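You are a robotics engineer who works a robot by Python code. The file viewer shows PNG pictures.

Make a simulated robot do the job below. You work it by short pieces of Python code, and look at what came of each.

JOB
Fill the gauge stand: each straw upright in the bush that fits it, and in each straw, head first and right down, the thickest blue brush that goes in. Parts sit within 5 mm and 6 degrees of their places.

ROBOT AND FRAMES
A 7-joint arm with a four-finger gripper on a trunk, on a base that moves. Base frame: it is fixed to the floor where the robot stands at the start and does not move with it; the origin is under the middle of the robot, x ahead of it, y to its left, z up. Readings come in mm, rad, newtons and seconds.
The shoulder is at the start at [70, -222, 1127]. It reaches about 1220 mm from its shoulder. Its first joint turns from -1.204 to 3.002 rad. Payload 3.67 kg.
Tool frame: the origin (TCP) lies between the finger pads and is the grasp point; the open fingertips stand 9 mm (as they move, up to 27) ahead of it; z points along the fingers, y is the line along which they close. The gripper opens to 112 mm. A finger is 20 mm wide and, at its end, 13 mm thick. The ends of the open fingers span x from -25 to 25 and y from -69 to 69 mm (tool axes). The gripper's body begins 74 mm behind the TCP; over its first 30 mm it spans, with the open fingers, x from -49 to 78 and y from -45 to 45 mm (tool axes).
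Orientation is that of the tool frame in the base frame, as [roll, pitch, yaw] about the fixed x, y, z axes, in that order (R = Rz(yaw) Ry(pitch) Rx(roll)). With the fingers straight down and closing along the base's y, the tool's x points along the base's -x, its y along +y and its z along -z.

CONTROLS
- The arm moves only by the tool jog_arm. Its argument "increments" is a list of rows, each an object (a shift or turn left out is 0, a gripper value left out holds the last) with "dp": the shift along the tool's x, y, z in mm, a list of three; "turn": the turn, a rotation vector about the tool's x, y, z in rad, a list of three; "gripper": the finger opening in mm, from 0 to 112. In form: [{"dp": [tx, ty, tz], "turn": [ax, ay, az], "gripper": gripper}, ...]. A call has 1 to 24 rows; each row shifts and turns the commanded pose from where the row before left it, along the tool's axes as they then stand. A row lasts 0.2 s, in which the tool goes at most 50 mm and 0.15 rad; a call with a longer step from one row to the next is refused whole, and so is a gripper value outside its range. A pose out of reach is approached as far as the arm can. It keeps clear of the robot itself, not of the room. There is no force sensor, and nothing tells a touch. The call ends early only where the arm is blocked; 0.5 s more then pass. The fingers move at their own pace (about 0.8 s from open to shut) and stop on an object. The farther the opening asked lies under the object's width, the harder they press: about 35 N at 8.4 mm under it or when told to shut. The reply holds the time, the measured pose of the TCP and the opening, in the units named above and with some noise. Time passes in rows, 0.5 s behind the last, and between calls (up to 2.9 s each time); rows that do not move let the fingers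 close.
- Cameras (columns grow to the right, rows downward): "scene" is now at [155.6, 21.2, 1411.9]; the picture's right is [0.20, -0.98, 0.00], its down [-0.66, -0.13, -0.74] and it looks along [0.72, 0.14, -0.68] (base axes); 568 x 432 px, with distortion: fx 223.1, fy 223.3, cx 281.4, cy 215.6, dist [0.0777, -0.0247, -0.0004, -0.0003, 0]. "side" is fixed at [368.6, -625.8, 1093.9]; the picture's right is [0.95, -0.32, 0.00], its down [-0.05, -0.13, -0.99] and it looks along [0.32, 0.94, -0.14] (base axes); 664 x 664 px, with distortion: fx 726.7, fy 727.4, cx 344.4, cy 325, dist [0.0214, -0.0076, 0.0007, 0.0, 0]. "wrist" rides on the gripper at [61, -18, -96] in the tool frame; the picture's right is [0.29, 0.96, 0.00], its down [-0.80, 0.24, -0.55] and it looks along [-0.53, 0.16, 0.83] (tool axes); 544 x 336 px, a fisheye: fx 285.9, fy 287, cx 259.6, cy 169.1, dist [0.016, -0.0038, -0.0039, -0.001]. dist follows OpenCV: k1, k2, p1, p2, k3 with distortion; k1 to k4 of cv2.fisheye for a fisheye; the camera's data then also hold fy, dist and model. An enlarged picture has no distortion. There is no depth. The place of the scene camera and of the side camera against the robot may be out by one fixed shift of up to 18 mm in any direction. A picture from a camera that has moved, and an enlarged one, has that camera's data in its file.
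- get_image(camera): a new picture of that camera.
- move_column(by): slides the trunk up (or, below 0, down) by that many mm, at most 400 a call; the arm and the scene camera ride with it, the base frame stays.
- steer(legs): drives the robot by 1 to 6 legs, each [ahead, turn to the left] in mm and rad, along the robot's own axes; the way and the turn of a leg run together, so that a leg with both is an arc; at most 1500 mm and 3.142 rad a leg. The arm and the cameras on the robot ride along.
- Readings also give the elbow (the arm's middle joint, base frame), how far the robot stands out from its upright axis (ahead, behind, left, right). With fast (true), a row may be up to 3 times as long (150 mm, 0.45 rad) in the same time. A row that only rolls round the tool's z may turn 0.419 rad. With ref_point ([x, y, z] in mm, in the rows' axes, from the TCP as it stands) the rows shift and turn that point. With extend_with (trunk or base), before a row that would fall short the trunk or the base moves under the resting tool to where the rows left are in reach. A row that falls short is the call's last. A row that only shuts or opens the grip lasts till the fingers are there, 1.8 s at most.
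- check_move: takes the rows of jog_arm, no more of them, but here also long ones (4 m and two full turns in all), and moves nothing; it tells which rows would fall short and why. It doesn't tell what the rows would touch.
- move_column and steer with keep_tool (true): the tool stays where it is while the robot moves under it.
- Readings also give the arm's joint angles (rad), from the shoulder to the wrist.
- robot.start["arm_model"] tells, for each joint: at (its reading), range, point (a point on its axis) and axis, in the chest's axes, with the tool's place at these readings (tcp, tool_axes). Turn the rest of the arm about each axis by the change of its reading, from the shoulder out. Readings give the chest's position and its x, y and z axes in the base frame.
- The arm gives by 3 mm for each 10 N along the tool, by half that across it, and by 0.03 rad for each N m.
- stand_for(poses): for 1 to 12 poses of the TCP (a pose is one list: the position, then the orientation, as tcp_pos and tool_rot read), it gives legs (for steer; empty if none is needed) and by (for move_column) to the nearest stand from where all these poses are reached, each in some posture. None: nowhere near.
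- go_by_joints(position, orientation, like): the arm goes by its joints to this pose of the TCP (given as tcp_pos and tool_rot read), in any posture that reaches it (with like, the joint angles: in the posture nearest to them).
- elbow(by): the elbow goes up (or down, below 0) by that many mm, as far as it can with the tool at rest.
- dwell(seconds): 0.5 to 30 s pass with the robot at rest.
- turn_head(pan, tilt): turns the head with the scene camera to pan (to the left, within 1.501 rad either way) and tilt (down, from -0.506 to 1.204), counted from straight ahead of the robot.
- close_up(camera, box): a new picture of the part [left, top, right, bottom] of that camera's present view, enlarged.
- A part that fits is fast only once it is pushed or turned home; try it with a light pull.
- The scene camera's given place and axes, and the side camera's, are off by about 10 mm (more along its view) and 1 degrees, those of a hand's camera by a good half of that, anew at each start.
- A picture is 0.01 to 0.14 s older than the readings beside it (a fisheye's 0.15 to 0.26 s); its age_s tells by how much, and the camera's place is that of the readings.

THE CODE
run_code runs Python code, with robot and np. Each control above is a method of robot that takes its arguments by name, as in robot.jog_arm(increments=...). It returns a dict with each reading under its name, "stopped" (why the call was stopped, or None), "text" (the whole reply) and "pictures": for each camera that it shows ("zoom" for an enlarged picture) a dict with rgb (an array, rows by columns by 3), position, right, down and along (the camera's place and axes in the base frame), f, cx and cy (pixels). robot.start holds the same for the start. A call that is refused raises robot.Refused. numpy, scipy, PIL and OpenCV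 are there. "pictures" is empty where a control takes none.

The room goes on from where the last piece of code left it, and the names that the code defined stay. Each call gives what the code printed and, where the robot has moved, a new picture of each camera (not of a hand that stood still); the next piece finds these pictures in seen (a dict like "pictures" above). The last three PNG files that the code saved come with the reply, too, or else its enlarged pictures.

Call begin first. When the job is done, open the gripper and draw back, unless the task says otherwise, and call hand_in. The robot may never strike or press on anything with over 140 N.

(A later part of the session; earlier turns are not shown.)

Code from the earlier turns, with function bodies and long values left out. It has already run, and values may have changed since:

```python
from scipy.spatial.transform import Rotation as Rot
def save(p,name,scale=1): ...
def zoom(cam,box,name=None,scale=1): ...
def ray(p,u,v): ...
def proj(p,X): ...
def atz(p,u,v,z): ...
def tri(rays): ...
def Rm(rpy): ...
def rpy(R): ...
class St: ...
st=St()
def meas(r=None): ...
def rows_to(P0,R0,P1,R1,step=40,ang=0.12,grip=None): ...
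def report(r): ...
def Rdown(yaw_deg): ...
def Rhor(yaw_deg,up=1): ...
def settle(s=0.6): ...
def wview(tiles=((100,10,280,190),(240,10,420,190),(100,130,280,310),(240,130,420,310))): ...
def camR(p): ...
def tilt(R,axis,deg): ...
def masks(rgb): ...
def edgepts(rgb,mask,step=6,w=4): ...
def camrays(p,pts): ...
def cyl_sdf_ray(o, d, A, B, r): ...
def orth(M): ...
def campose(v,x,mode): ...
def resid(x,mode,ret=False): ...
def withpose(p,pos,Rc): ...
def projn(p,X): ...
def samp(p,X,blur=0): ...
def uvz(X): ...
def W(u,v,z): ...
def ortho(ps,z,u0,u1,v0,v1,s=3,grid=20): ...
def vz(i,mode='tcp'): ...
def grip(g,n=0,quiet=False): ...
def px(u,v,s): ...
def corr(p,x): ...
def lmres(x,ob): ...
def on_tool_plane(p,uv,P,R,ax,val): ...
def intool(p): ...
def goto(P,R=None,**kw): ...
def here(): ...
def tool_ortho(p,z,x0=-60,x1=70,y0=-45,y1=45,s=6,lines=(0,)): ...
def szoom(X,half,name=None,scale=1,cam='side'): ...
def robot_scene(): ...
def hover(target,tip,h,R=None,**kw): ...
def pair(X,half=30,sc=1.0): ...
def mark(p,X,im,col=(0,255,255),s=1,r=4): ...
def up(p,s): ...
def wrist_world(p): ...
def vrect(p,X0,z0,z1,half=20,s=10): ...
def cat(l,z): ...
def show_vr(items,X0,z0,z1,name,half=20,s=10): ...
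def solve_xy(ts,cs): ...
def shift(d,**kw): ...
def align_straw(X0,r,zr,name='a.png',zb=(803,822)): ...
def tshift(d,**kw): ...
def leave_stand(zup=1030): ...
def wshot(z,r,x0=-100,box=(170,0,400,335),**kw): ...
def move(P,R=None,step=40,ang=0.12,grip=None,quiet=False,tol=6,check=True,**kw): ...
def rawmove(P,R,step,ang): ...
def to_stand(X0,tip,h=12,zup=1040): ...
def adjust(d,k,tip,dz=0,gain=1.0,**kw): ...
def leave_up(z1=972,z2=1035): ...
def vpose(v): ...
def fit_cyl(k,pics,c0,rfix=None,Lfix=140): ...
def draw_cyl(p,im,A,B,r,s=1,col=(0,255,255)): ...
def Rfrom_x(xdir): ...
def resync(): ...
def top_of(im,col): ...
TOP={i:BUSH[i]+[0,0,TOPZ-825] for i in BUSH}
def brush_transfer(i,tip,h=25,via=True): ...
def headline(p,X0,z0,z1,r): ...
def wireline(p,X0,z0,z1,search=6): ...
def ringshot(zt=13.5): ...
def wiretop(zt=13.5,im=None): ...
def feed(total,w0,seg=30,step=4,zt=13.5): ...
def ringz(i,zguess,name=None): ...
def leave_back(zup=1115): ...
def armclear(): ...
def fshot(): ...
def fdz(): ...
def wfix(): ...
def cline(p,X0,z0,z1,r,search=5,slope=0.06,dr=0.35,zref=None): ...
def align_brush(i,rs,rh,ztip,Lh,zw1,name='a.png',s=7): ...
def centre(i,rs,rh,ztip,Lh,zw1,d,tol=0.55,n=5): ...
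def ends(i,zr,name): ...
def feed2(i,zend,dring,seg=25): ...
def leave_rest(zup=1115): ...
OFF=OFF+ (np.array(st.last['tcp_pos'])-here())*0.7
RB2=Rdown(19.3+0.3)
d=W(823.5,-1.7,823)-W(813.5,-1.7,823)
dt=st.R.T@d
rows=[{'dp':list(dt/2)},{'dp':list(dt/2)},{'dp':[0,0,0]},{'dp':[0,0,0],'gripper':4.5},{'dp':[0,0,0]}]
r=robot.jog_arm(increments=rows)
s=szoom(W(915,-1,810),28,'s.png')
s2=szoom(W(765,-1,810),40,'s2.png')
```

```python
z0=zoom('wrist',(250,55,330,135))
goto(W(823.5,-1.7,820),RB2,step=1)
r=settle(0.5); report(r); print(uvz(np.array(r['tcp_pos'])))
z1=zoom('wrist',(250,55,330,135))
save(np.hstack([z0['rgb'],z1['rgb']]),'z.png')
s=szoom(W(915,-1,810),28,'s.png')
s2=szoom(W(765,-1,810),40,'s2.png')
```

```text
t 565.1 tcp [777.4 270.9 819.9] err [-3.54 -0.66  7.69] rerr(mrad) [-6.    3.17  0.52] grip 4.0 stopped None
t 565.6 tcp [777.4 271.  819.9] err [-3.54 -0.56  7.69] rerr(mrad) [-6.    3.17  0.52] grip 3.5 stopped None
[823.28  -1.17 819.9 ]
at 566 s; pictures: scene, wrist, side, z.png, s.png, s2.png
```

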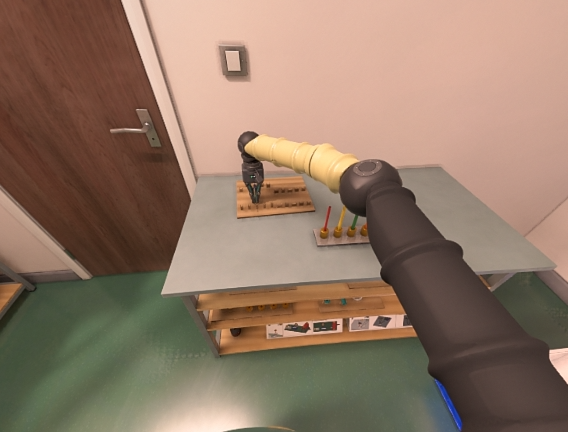

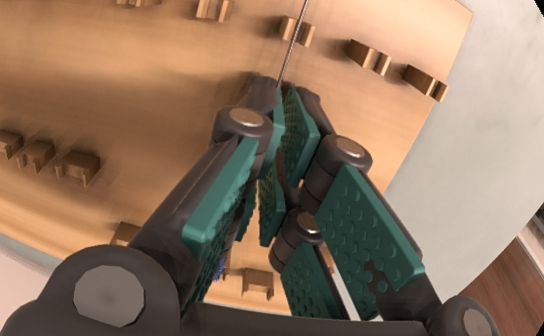

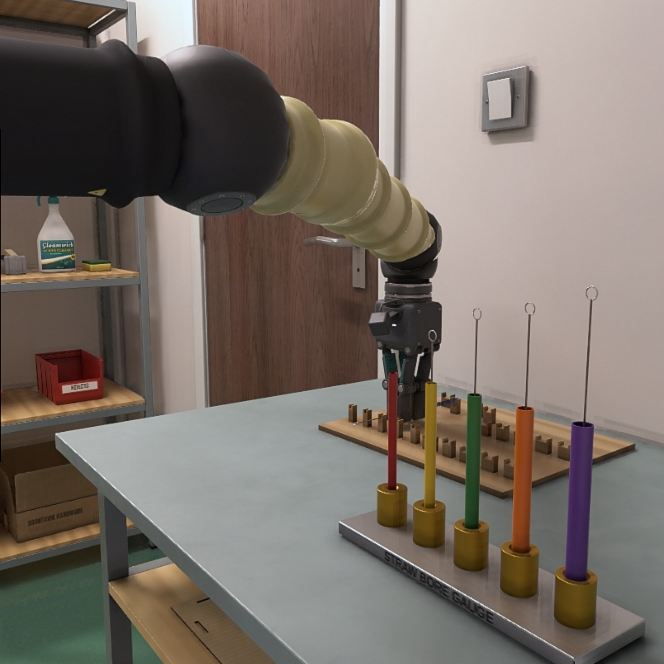

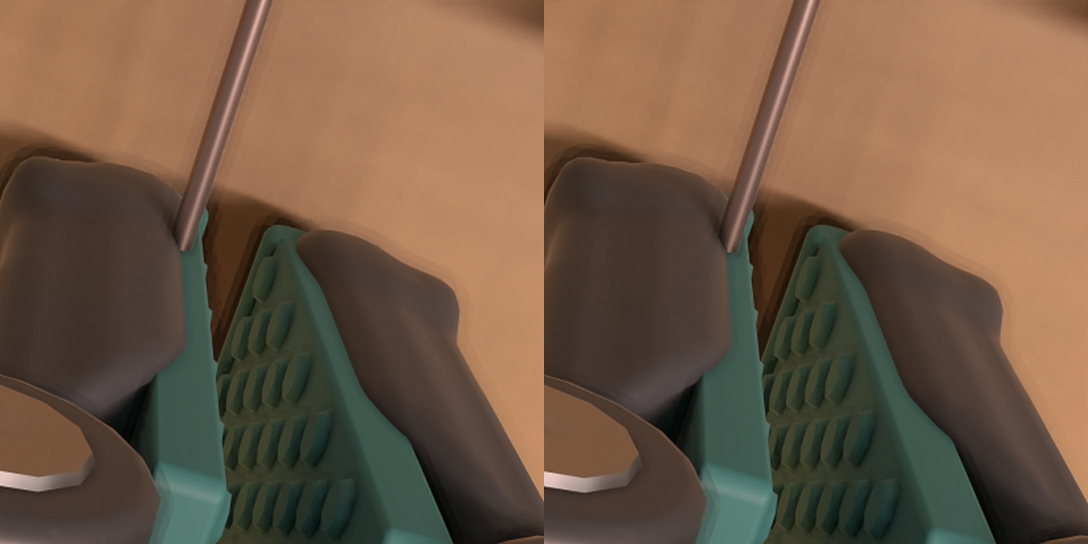

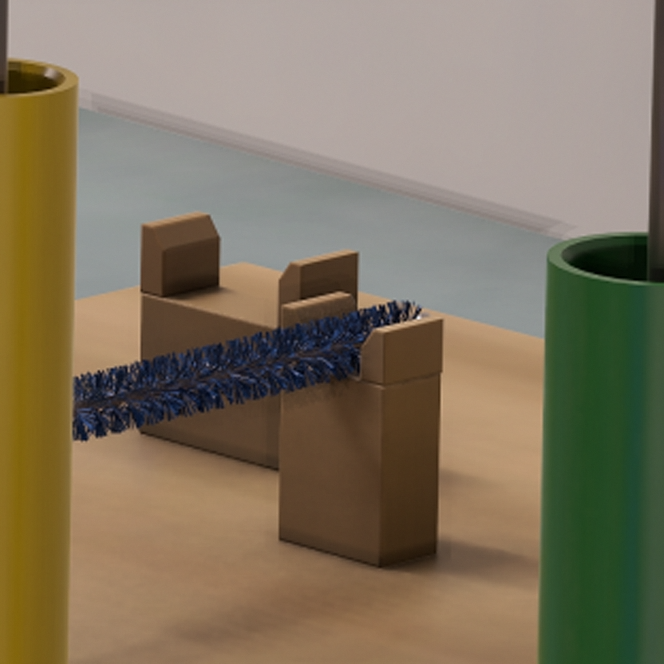

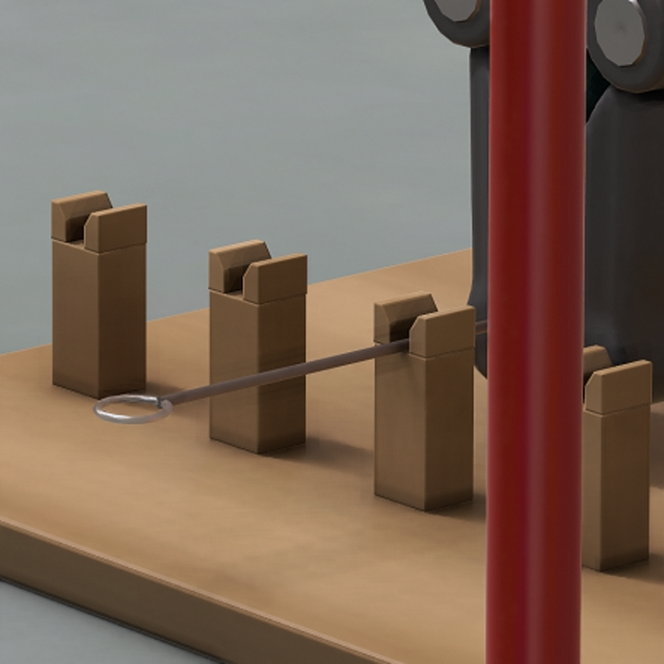

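```python
ref=np.array([0,-3.2,12.3])
U=W(1,0,0)-W(0,0,0)
def Rt(deg): return Rot.from_rotvec(U*np.radians(deg)).as_matrix()@RB2
print('z axis at 50', uvz(W(0,0,0)+Rt(50)[:,2]), 'y', uvz(W(0,0,0)+Rt(50)[:,1]))
for a in (25,50):
    P=W(835,-4.4,822)-Rt(a)@ref-OFF
    print(robot.check_move(increments=rows_to(st.P,st.R,P,Rt(a),40,0.12,None))['text'])
print(armclear())
```

```text
z axis at 50 [-0.    0.77 -0.64] y [-0.01  0.64  0.77]
every row is in reach
every row is in reach
arm axis to tops {1: 191, 2: 186, 3: 208, 4: 244, 5: 279} elbow [ 462.   -83.1 1132.4]
None
at 566 s; pictures: scene, wrist, side
```

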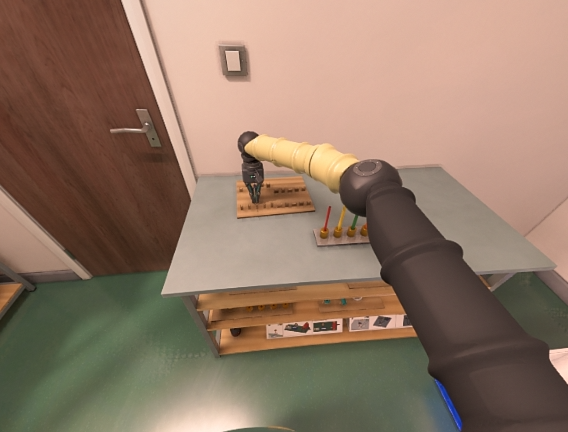

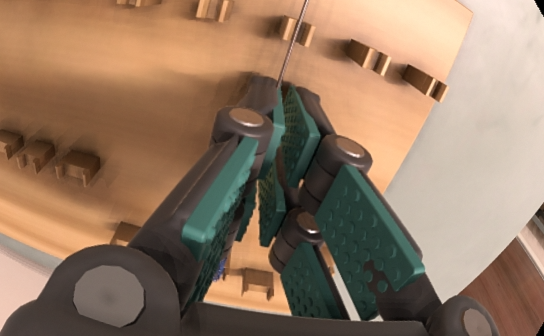

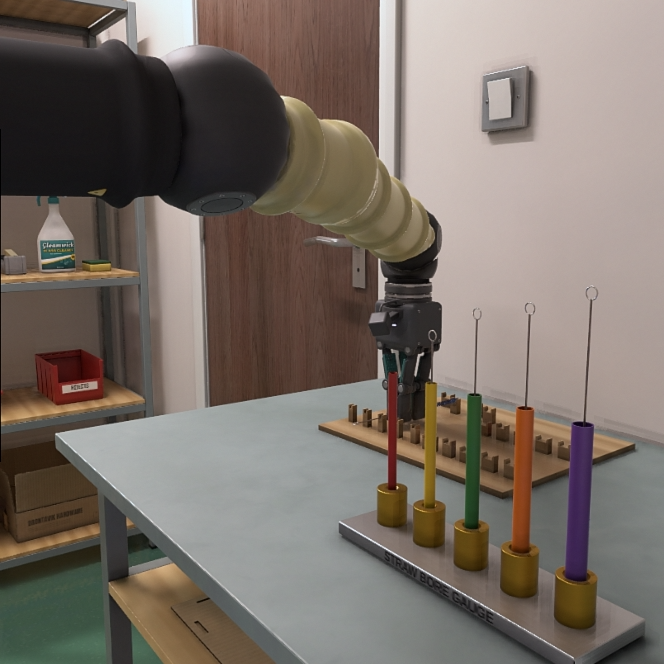

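```python
goto(W(828,-1.2,836),RB2,step=8)
r=robot.elbow(by=150); st.last=r; report(r); armclear()
goto(W(835,-4.4,824)-Rt(25)@ref,Rt(25),ang=0.12); armclear()
print(st.last['joint angles'])
p=zoom('wrist',(170,0,400,335))
a=tool_ortho(p,12.3,x0=-140,x1=70,y0=-25,y1=25,s=5,lines=(-3.2,))
save(a,'w.png')
s=szoom(W(850,-4,815),110,'s.png')
```

```text
t 567.1 tcp [781.1 273.2 834.3] err [-3.92 -0.32  6.09] rerr(mrad) [-6.    3.17  0.52] grip 3.9 stopped None
t 568.9 tcp [781.4 272.9 834.5] err [-3.62 -0.62  6.29] rerr(mrad) [-4.12  3.84 -1.49] grip 3.9 stopped None
arm axis to tops {1: 262, 2: 263, 3: 289, 4: 326, 5: 363} elbow [ 429.6  -12.2 1219.9]
t 570.2 tcp [789.6 271.5 834.8] err [-3.83  0.86  6.09] rerr(mrad) [-4.87 -0.47  8.99] grip 3.9 stopped None
arm axis to tops {1: 178, 2: 158, 3: 173, 4: 207, 5: 241} elbow [ 474.  -123.2 1162.1]
[1.681, -0.129, 1.009, 0.771, 2.513, 1.114, -2.864]
at 570 s; pictures: scene, wrist, side, w.png, s.png
```

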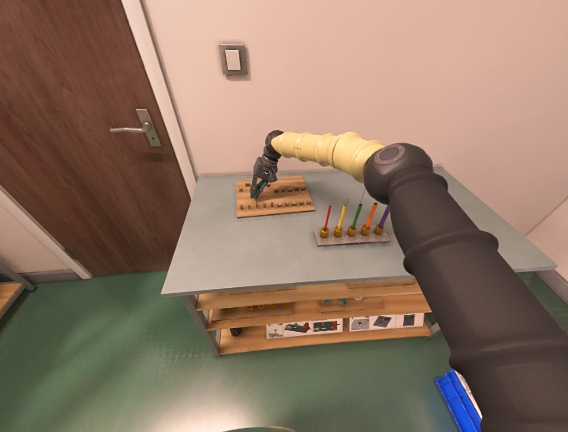

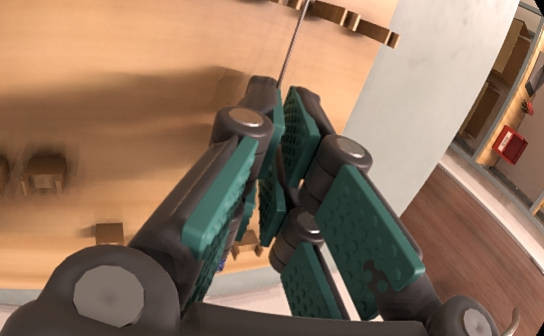

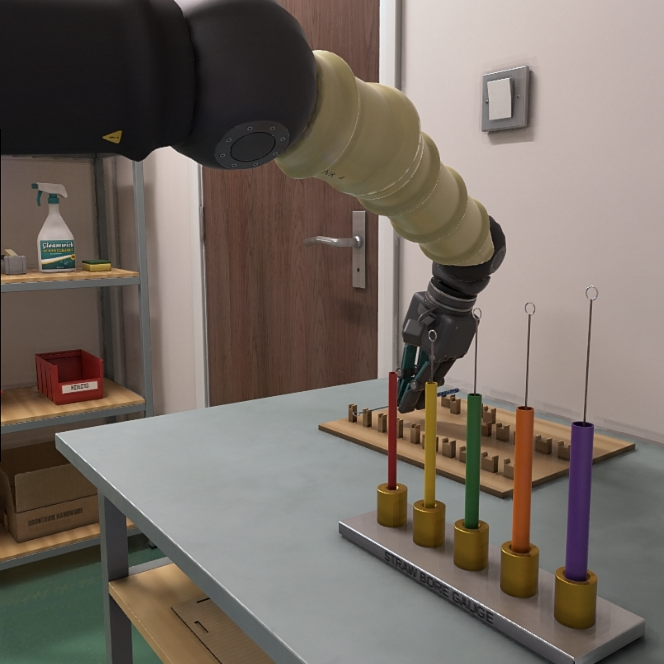

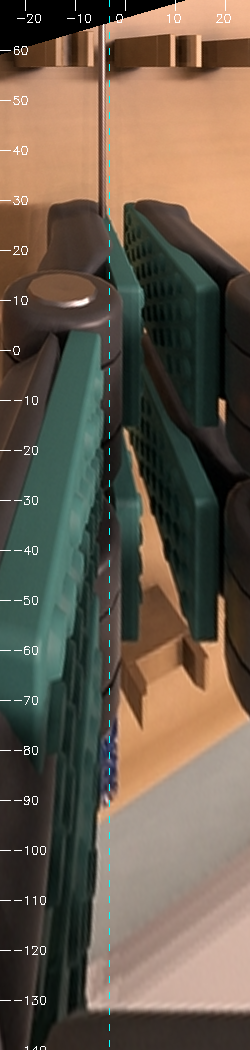

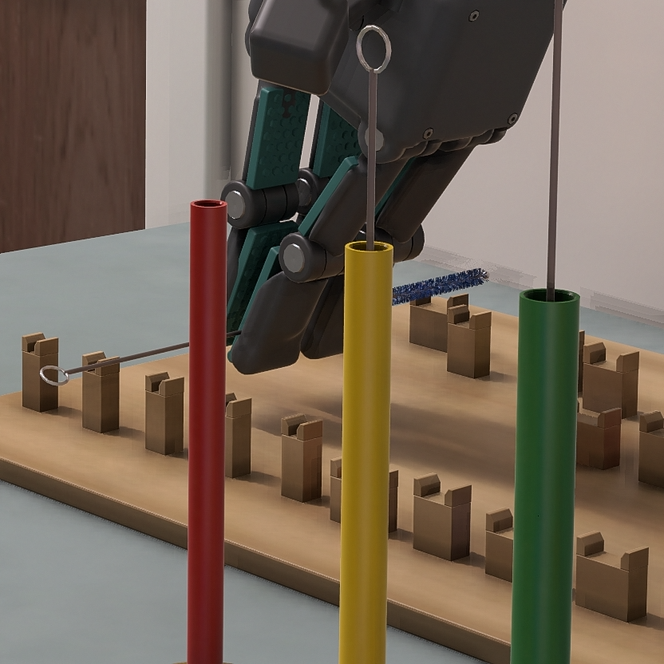

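```python
r=robot.elbow(by=200); st.last=r; report(r); armclear()
ref=np.array([0,-4.3,13.0])
goto(W(840,-5.5,824)-Rt(37)@ref,Rt(37),ang=0.12); armclear()
print(st.last['joint angles'])
```

```text
t 571.3 tcp [789.6 268.5 834.7] err [-3.83 -2.14  5.99] rerr(mrad) [-4.94  2.7   8.  ] grip 3.9 stopped None
arm axis to tops {1: 193, 2: 177, 3: 194, 4: 227, 5: 262} elbow [ 469.8 -102.2 1189.6]
t 572.9 tcp [796.2 268.5 833.8] err [-3.   -0.78  4.62] rerr(mrad) [-8.49  2.44  2.56] grip 3.9 stopped None
arm axis to tops {1: 150, 2: 124, 3: 138, 4: 172, 5: 209} elbow [ 476.3 -143.  1141.8]
[1.639, -0.087, 1.03, 0.745, 2.705, 1.089, -3.009]
at 573 s; pictures: scene, wrist, side
```

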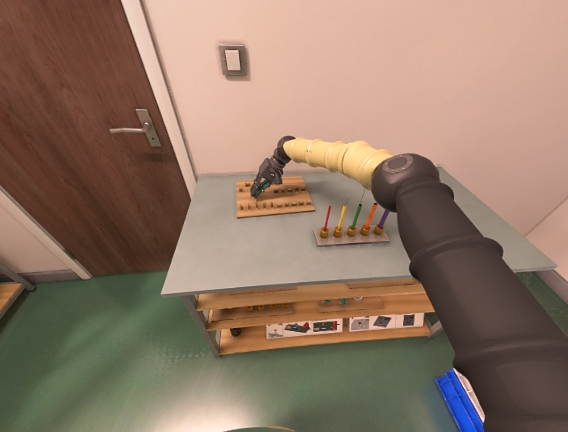

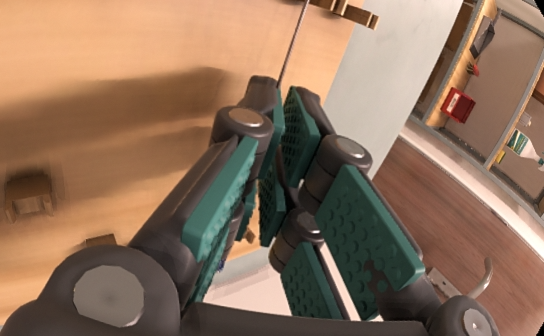

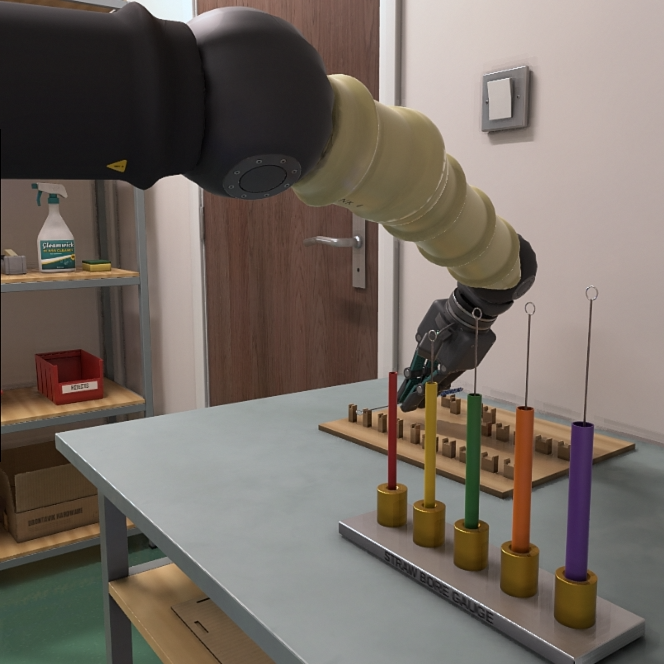

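```python
s=szoom(W(920,-5,815),28)
s2=szoom(W(765,-5,815),40)
c=szoom(W(920,-5,815),30,cam='scene')
c2=szoom(W(765,-5,815),30,cam='scene')
save(np.hstack([s2['rgb'],s['rgb']]),'s.png'); save(np.hstack([c2['rgb'],c['rgb']]),'c.png')
z=zoom('wrist',(250,0,390,110),'z.png')
print(uvz(s['position']),uvz(c['position']))
```

```text
[ 162.59 -708.58 1066.25] [  70.34   -1.16 1400.57]
at 573 s; pictures: s.png, c.png, z.png
```

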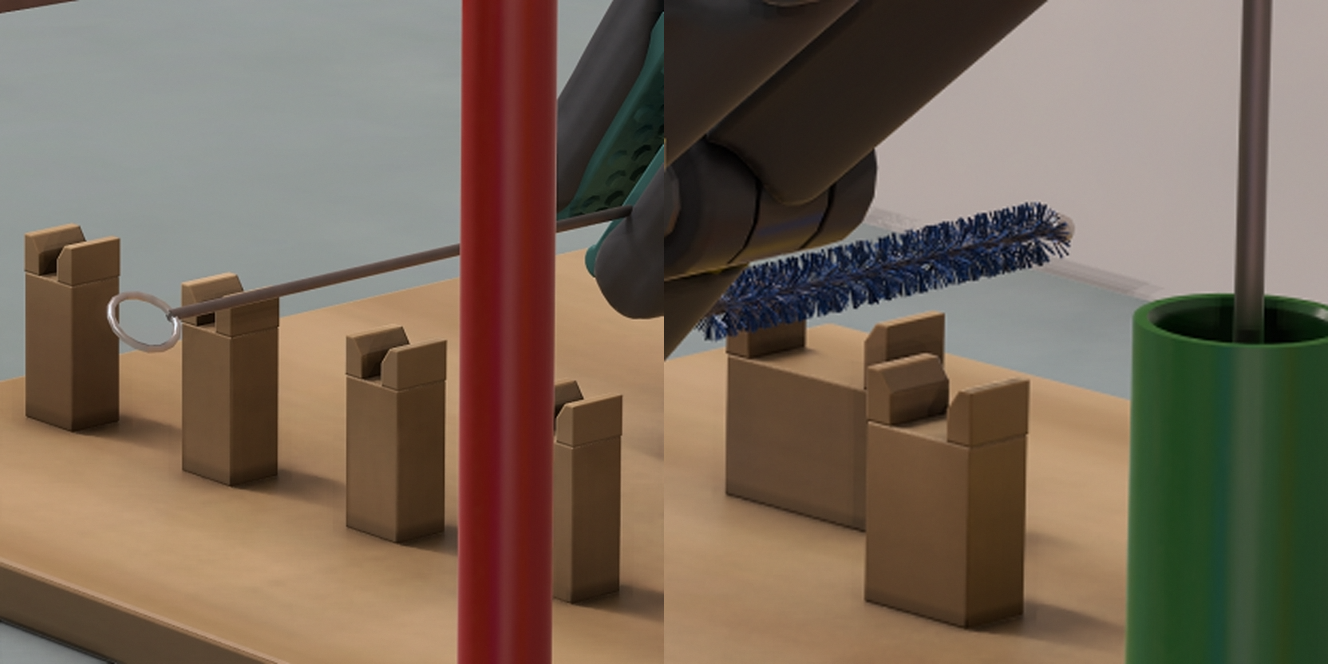

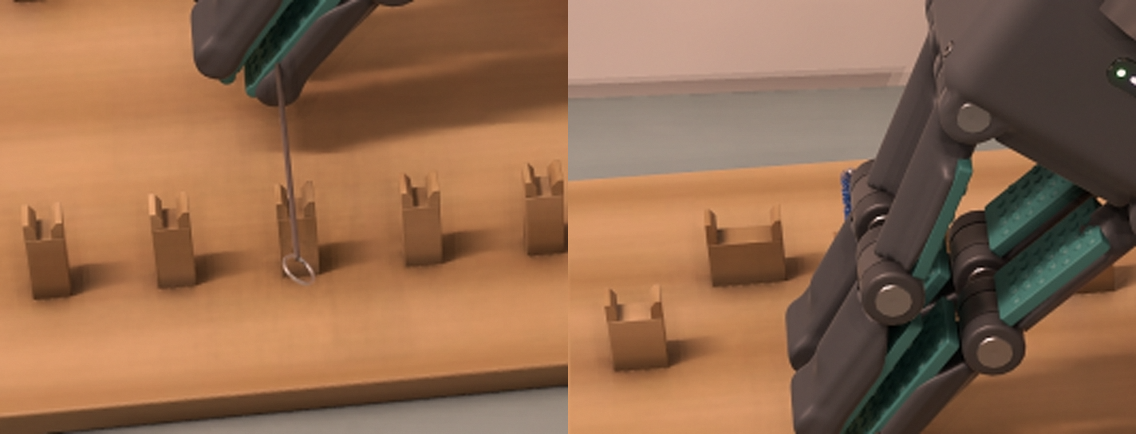

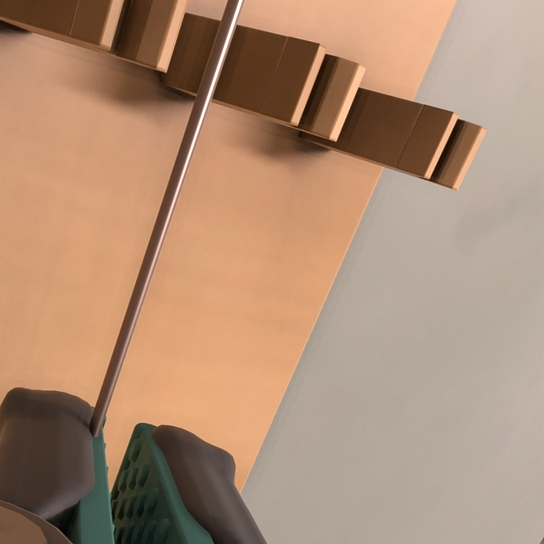

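```python
V=W(0,1,0)-W(0,0,0)
def Rtp(deg,p=-0.8): return Rot.from_rotvec(V*np.radians(p)).as_matrix()@Rt(deg)
def looks():
    s=szoom(W(920,-5,812),28); s2=szoom(W(790,-5,812),45)
    c2=szoom(W(785,-5,812),25,cam='scene'); z=zoom('wrist',(250,0,390,110))
    save(np.hstack([s2['rgb'],s['rgb']]),'s.png'); save(c2,'c.png'); save(z,'z.png')
RT=Rtp(44)
goto(W(842,-5.5,824)-RT@ref,RT,ang=0.08); armclear()
goto(W(842,-5.5,817)-RT@ref,RT,step=4); armclear()
settle(0.5); looks()
```

```text
t 573.7 tcp [795.2 267.2 834.9] err [-6.23 -1.22  6.35] rerr(mrad) [-6.19  1.62  2.89] grip 3.9 stopped None
arm axis to tops {1: 120, 2: 85, 3: 98, 4: 135, 5: 175} elbow [ 483.  -170.  1100.3]
t 574.6 tcp [798.2 268.1 827.6] err [-3.23 -0.32  6.05] rerr(mrad) [-6.86  3.5   2.9 ] grip 3.9 stopped None
arm axis to tops {1: 114, 2: 80, 3: 95, 4: 134, 5: 175} elbow [ 480.7 -169.5 1095.9]
at 575 s; pictures: scene, wrist, side, s.png, c.png, z.png
```

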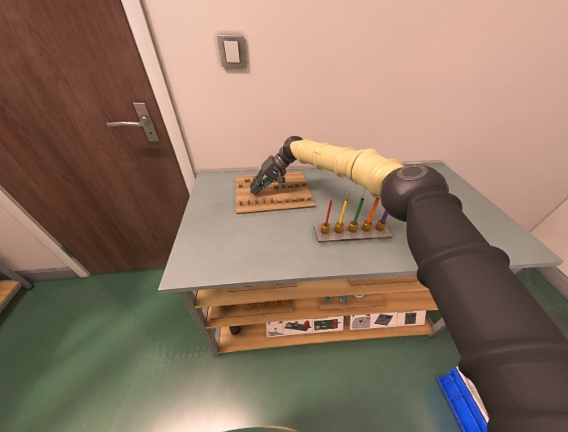

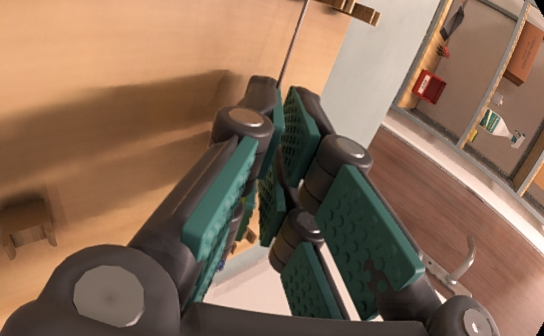

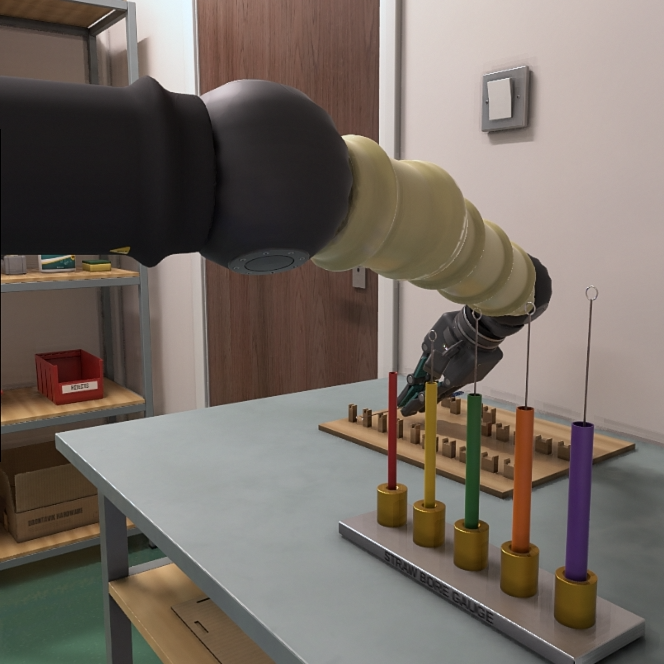

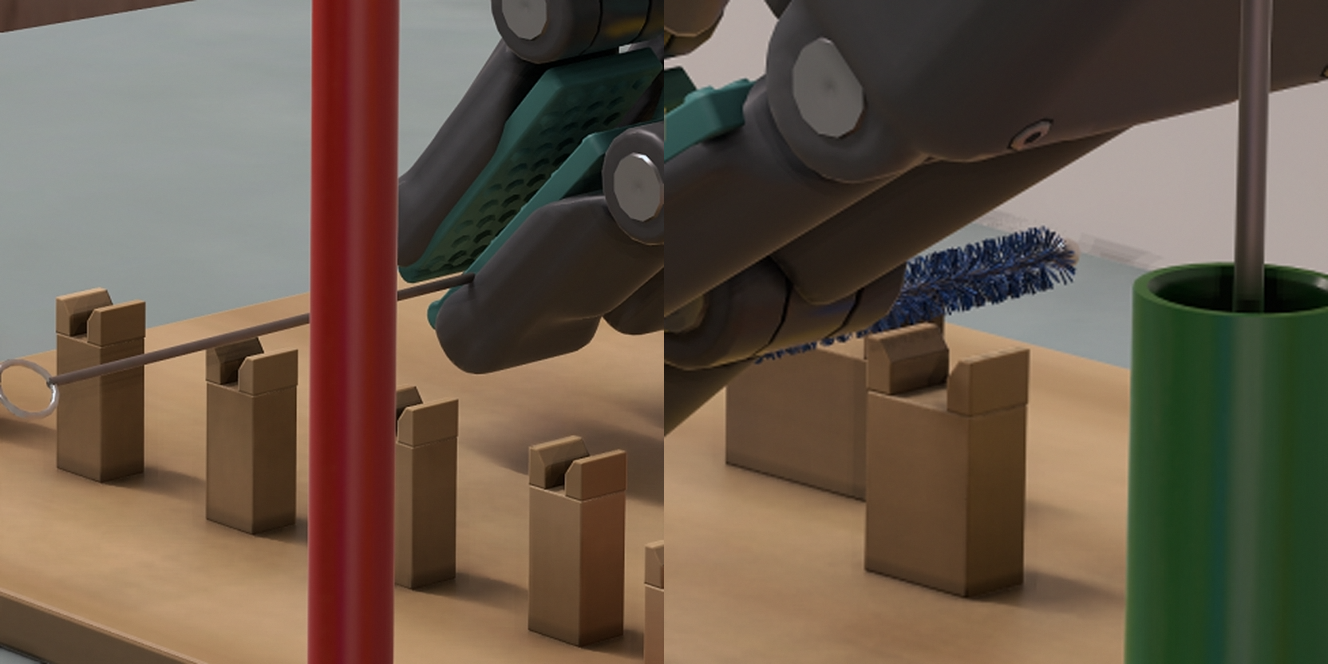

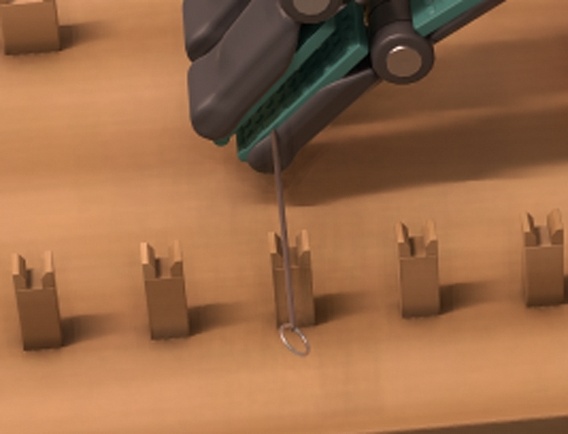

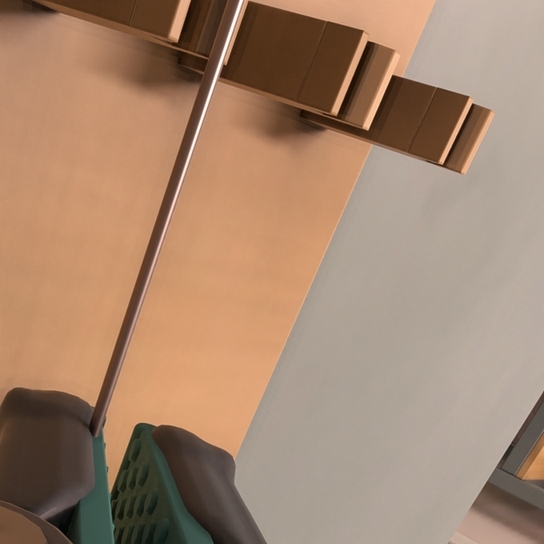

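```python
print(st.last['chest position'])
r=robot.elbow(by=200); st.last=r; report(r); armclear(); print(r['joint angles'],r['chest position'])
settle(0.5); report(st.last); looks()
```

```text
[-107.1, -0.3, 1102.8]
t 575.6 tcp [798.3 268.  827.6] err [-3.13 -0.42  6.05] rerr(mrad) [-6.86  3.5   2.9 ] grip 3.9 stopped None
arm axis to tops {1: 114, 2: 80, 3: 95, 4: 134, 5: 175} elbow [ 480.7 -169.5 1095.9]
[1.585, -0.033, 1.187, 0.754, 2.651, 1.105, -3.03] [-107.0, -0.3, 1102.8]
t 576.1 tcp [798.3 268.  827.6] err [-3.13 -0.42  6.05] rerr(mrad) [-6.86  3.5   2.9 ] grip 3.9 stopped None
at 576 s; pictures: scene, wrist, side, s.png, c.png, z.png
```

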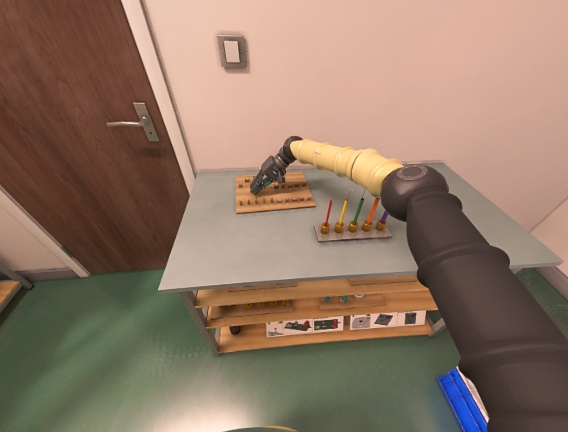

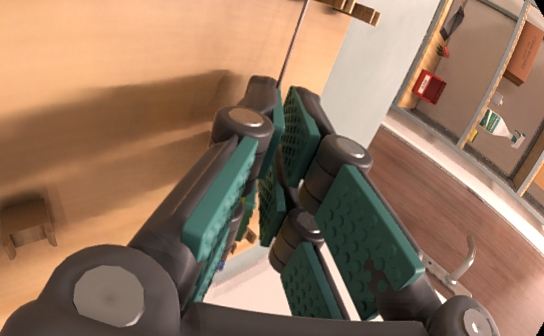

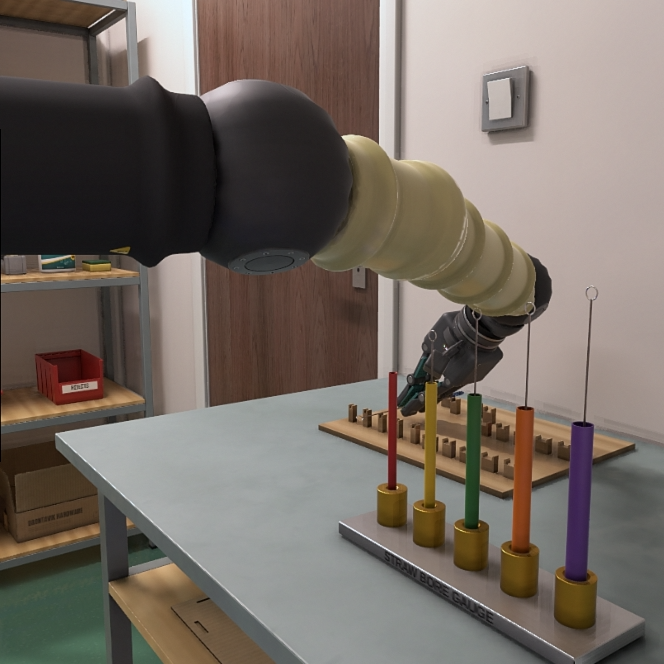

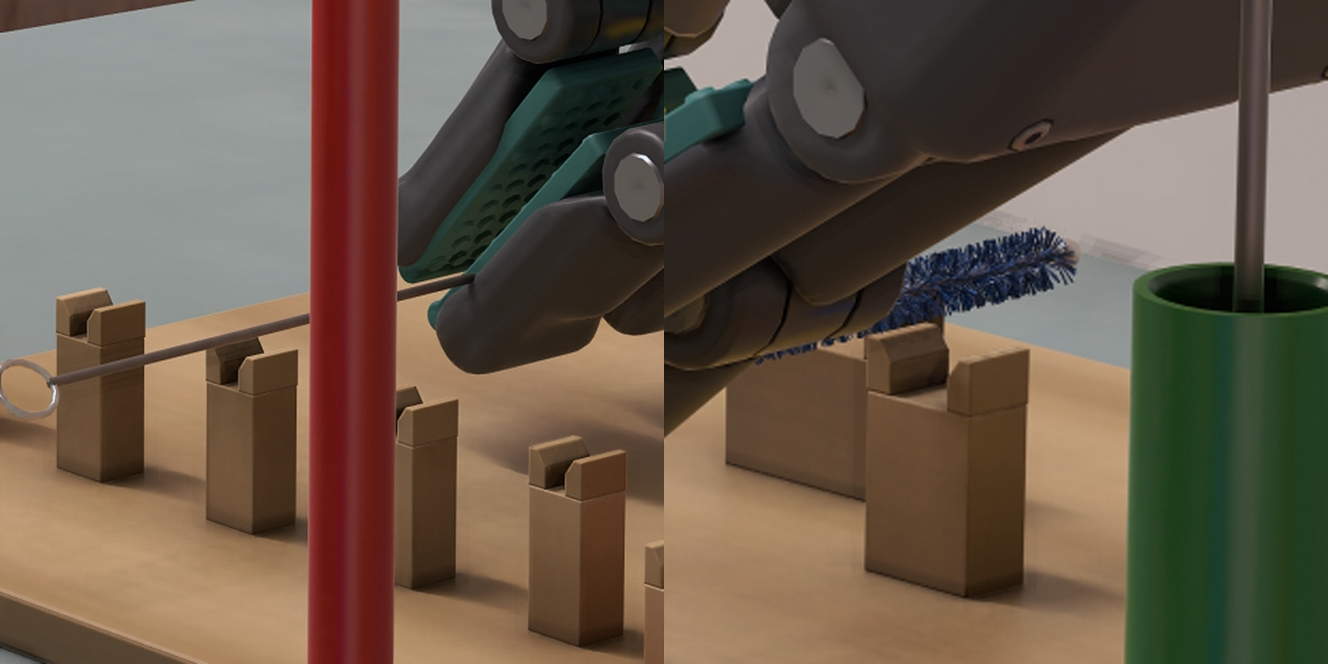

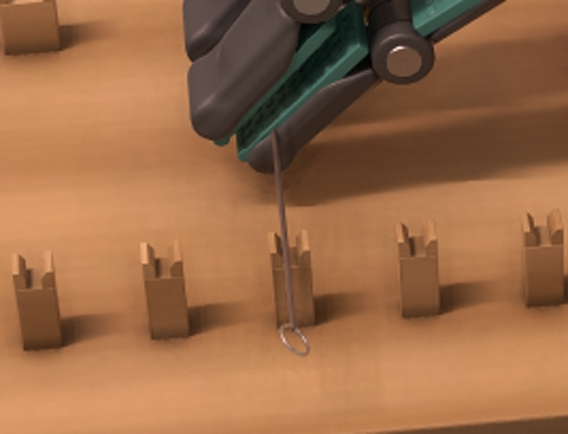

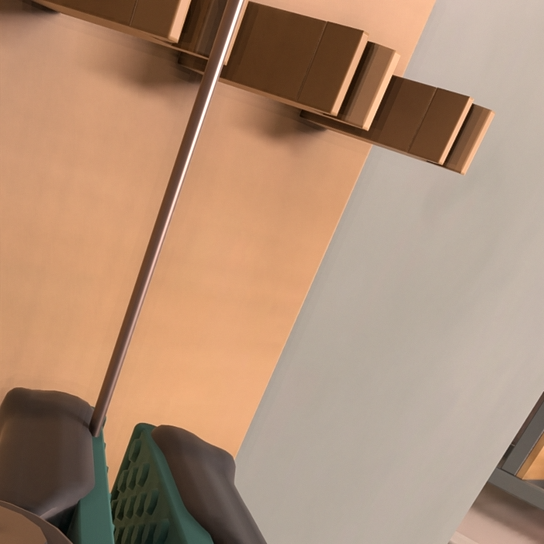

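```python
goto(W(837,-5.7,817)-RT@ref,RT,step=3,quiet=True)
goto(W(837,-5.7,812)-RT@ref,RT,step=2); armclear()
settle(0.5); report(st.last)
a=szoom(W(790,-5,812),45)
goto(W(837,-5.7,808)-RT@ref,RT,step=1); armclear()
settle(0.5); report(st.last); looks(); save(a,'c.png')
```

```text
t 578.3 tcp [791.8 264.2 823.8] err [-4.98 -2.38  7.25] rerr(mrad) [-6.86  3.5   2.9 ] grip 3.9 stopped None
arm axis to tops {1: 112, 2: 75, 3: 88, 4: 126, 5: 166} elbow [ 483.  -183.6 1096.7]
t 578.8 tcp [792.  264.2 823.5] err [-4.78 -2.38  6.95] rerr(mrad) [-6.86  3.5   2.9 ] grip 3.9 stopped None
t 580.0 tcp [792.9 265.8 819. ] err [-3.88 -0.78  6.45] rerr(mrad) [-8.14  4.11  1.89] grip 3.9 stopped None
arm axis to tops {1: 96, 2: 58, 3: 78, 4: 119, 5: 162} elbow [ 482.6 -184.1 1067. ]
t 580.5 tcp [793.  265.7 819. ] err [-3.78 -0.88  6.45] rerr(mrad) [-7.54  5.38  2.9 ] grip 3.6 stopped None
at 581 s; pictures: scene, wrist, side, s.png, z.png, c.png
```

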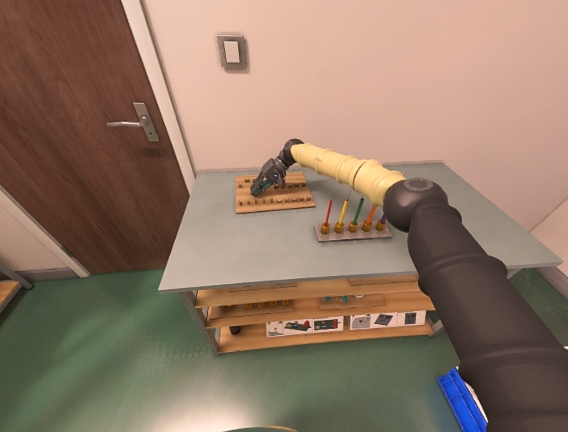

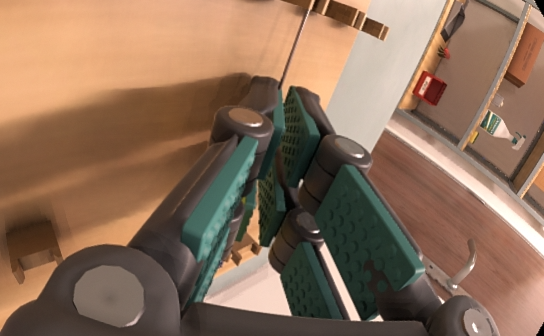

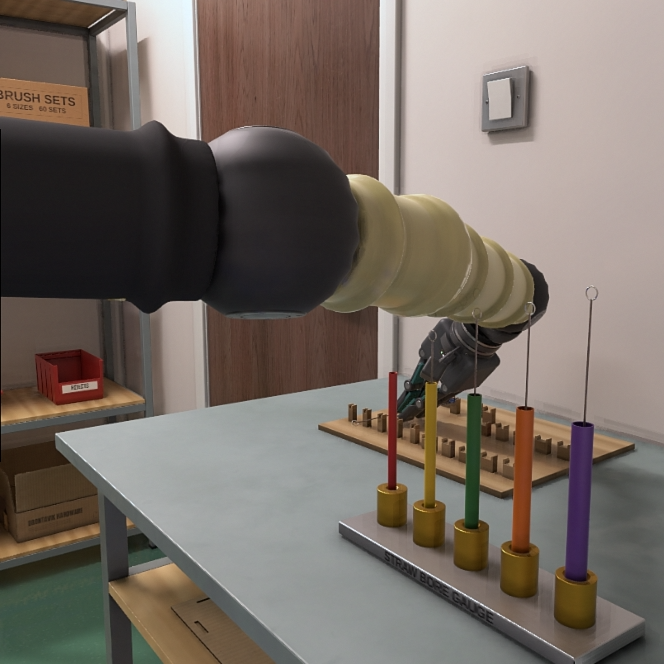

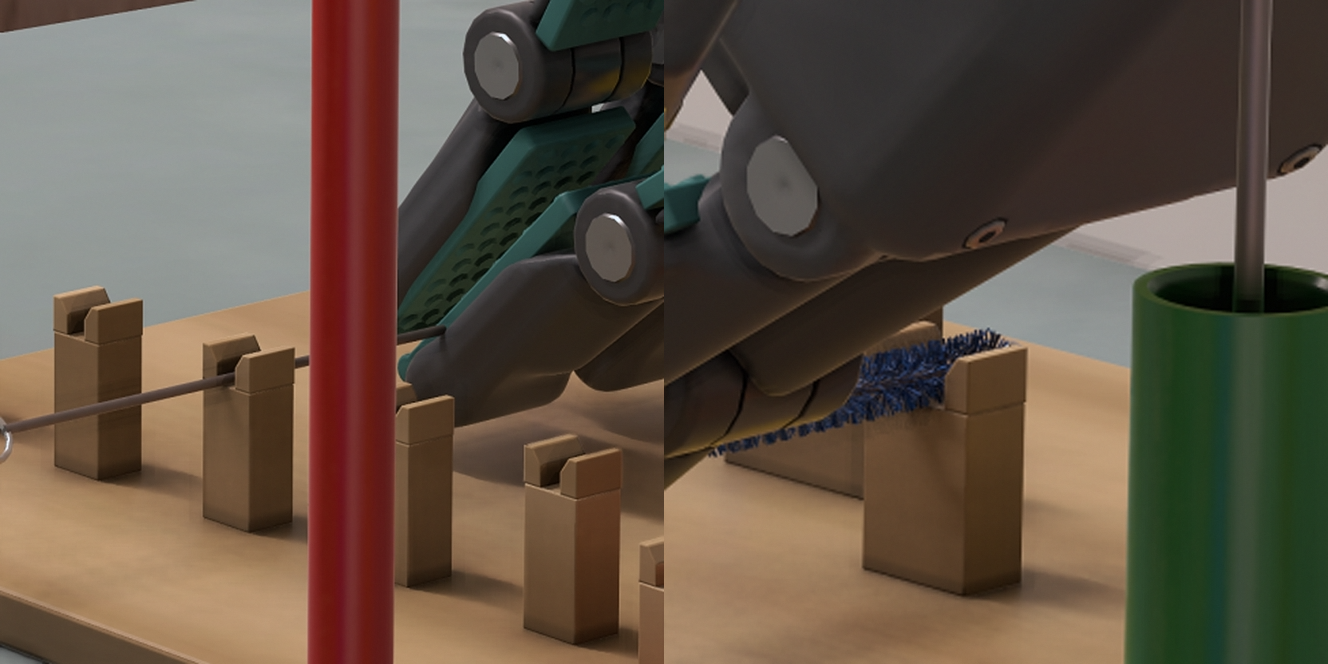

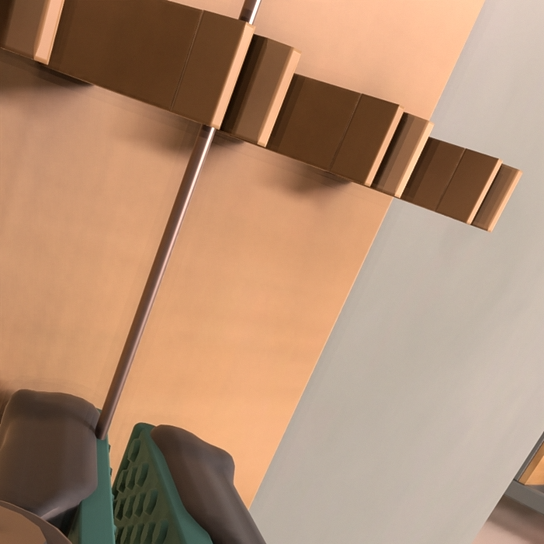

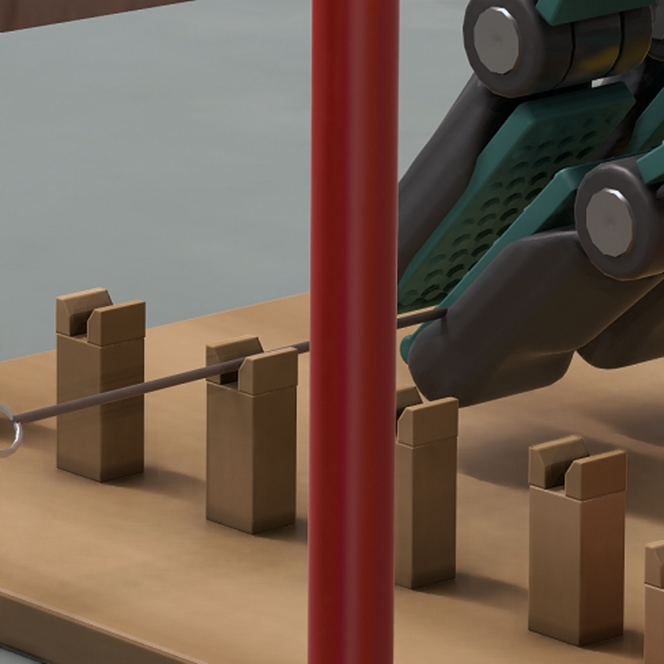

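```python
a=szoom(TOP[2]+[0,0,50],60)
r=robot.elbow(by=150); st.last=r; report(r); armclear(); print(r['joint angles'],r['chest position'])
b=szoom(TOP[2]+[0,0,50],60)
save(np.hstack([a['rgb'],b['rgb']]),'r.png')
z=zoom('wrist',(250,0,390,110),'z.png')
```

```text
t 581.4 tcp [793.  265.9 819. ] err [-3.78 -0.68  6.45] rerr(mrad) [-6.86  3.51  0.9 ] grip 3.6 stopped None
arm axis to tops {1: 105, 2: 68, 3: 85, 4: 124, 5: 166} elbow [ 485.3 -178.9 1084.5]
[1.58, -0.012, 1.223, 0.789, 2.606, 1.096, -3.004] [-108.2, -1.0, 1091.9]
at 581 s; pictures: scene, wrist, side, r.png, z.png
```

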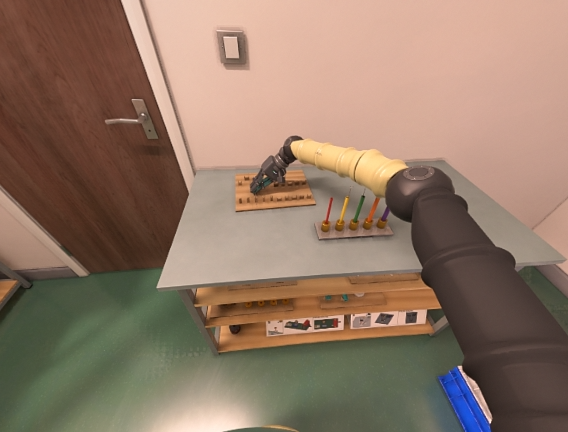

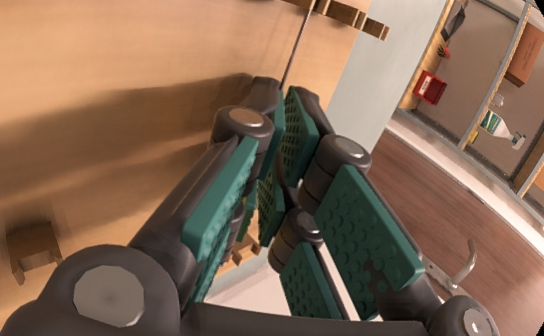

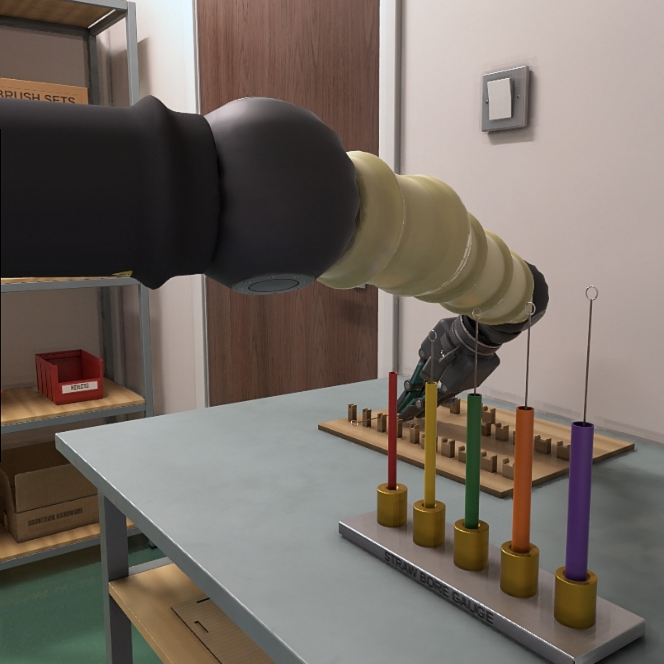

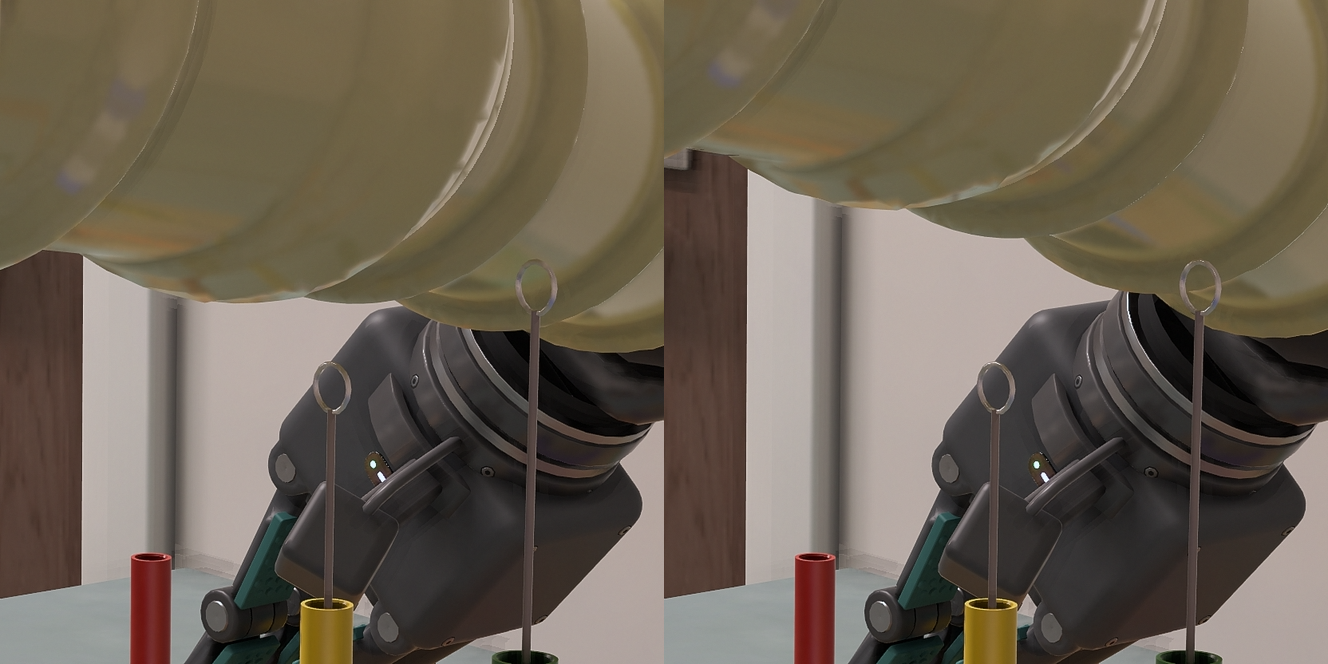

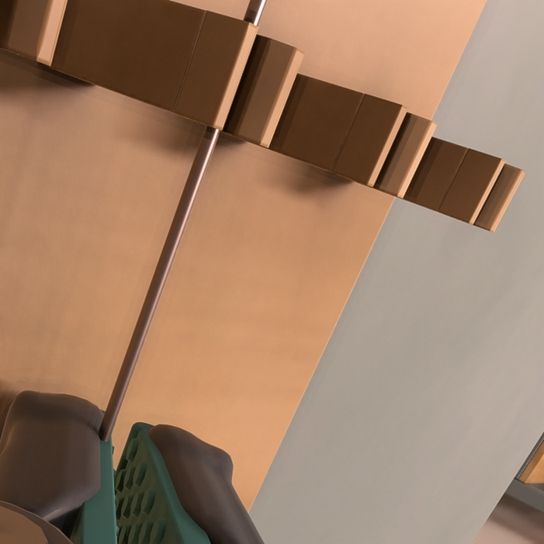

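```python
goto(W(837,-5.7,835)-RT@ref,RT,step=12); armclear()
goto(W(830,-5.7,850)-Rtp(15)@ref,Rtp(15),ang=0.12); armclear()
print([l for l in st.last['text'].split('\n') if 'stands' in l or 'robot x' in l])
r=robot.steer(legs=[[80,0]],keep_tool=True); st.last=r; report(r); print(r['text']); armclear()
```

```text
t 582.4 tcp [792.9 265.3 846.4] err [-3.88 -1.28  6.85] rerr(mrad) [-9.42  4.71  3.88] grip 4.1 stopped None
arm axis to tops {1: 125, 2: 87, 3: 95, 4: 130, 5: 169} elbow [ 484.1 -182.8 1099.8]
t 584.3 tcp [783.8 271.1 863.4] err [-4.13  0.49  7.52] rerr(mrad) [-5.61  0.46  2.61] grip 4.1 stopped None
arm axis to tops {1: 203, 2: 183, 3: 196, 4: 226, 5: 257} elbow [ 469.4 -122.1 1164.2]
['robot x, y, heading: [-108.9, -0.0, 0.004]', 'stands out: [974.0, 280.0, 300.0, 300.0]']
t 586.5 tcp [780.4 271.3 863.3] err [-7.53  0.69  7.42] rerr(mrad) [-5.61  0.46  2.61] grip 4.1 stopped None
time_s: 586.5
tcp_pos: [780.4, 271.3, 863.3]
tool_rot: [2.885, 0.013, -2.797]
grip_width: 4.1
joint angles: [1.81, -0.03, 1.119, 1.162, 2.196, 1.091, -2.496]
elbow: [549.0, -172.2, 1207.6]
trunk travel left (down, up): [-549.0, 291.0]
robot x, y, heading: [-25.2, -2.2, 0.004]
stands out: [894.0, 280.0, 300.0, 300.0]
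chest position: [-28.9, 0.4, 1101.4]
chest axes: [[1.0, 0.0016, 0.0002], [-0.0016, 1.0, 0.0001], [-0.0002, -0.0001, 1.0]]
head pan, tilt: [0.199, 0.747]
arm axis to tops {1: 220, 2: 188, 3: 186, 4: 203, 5: 221} elbow [ 549.  -172.2 1207.6]
at 587 s; pictures: scene, wrist, side
```

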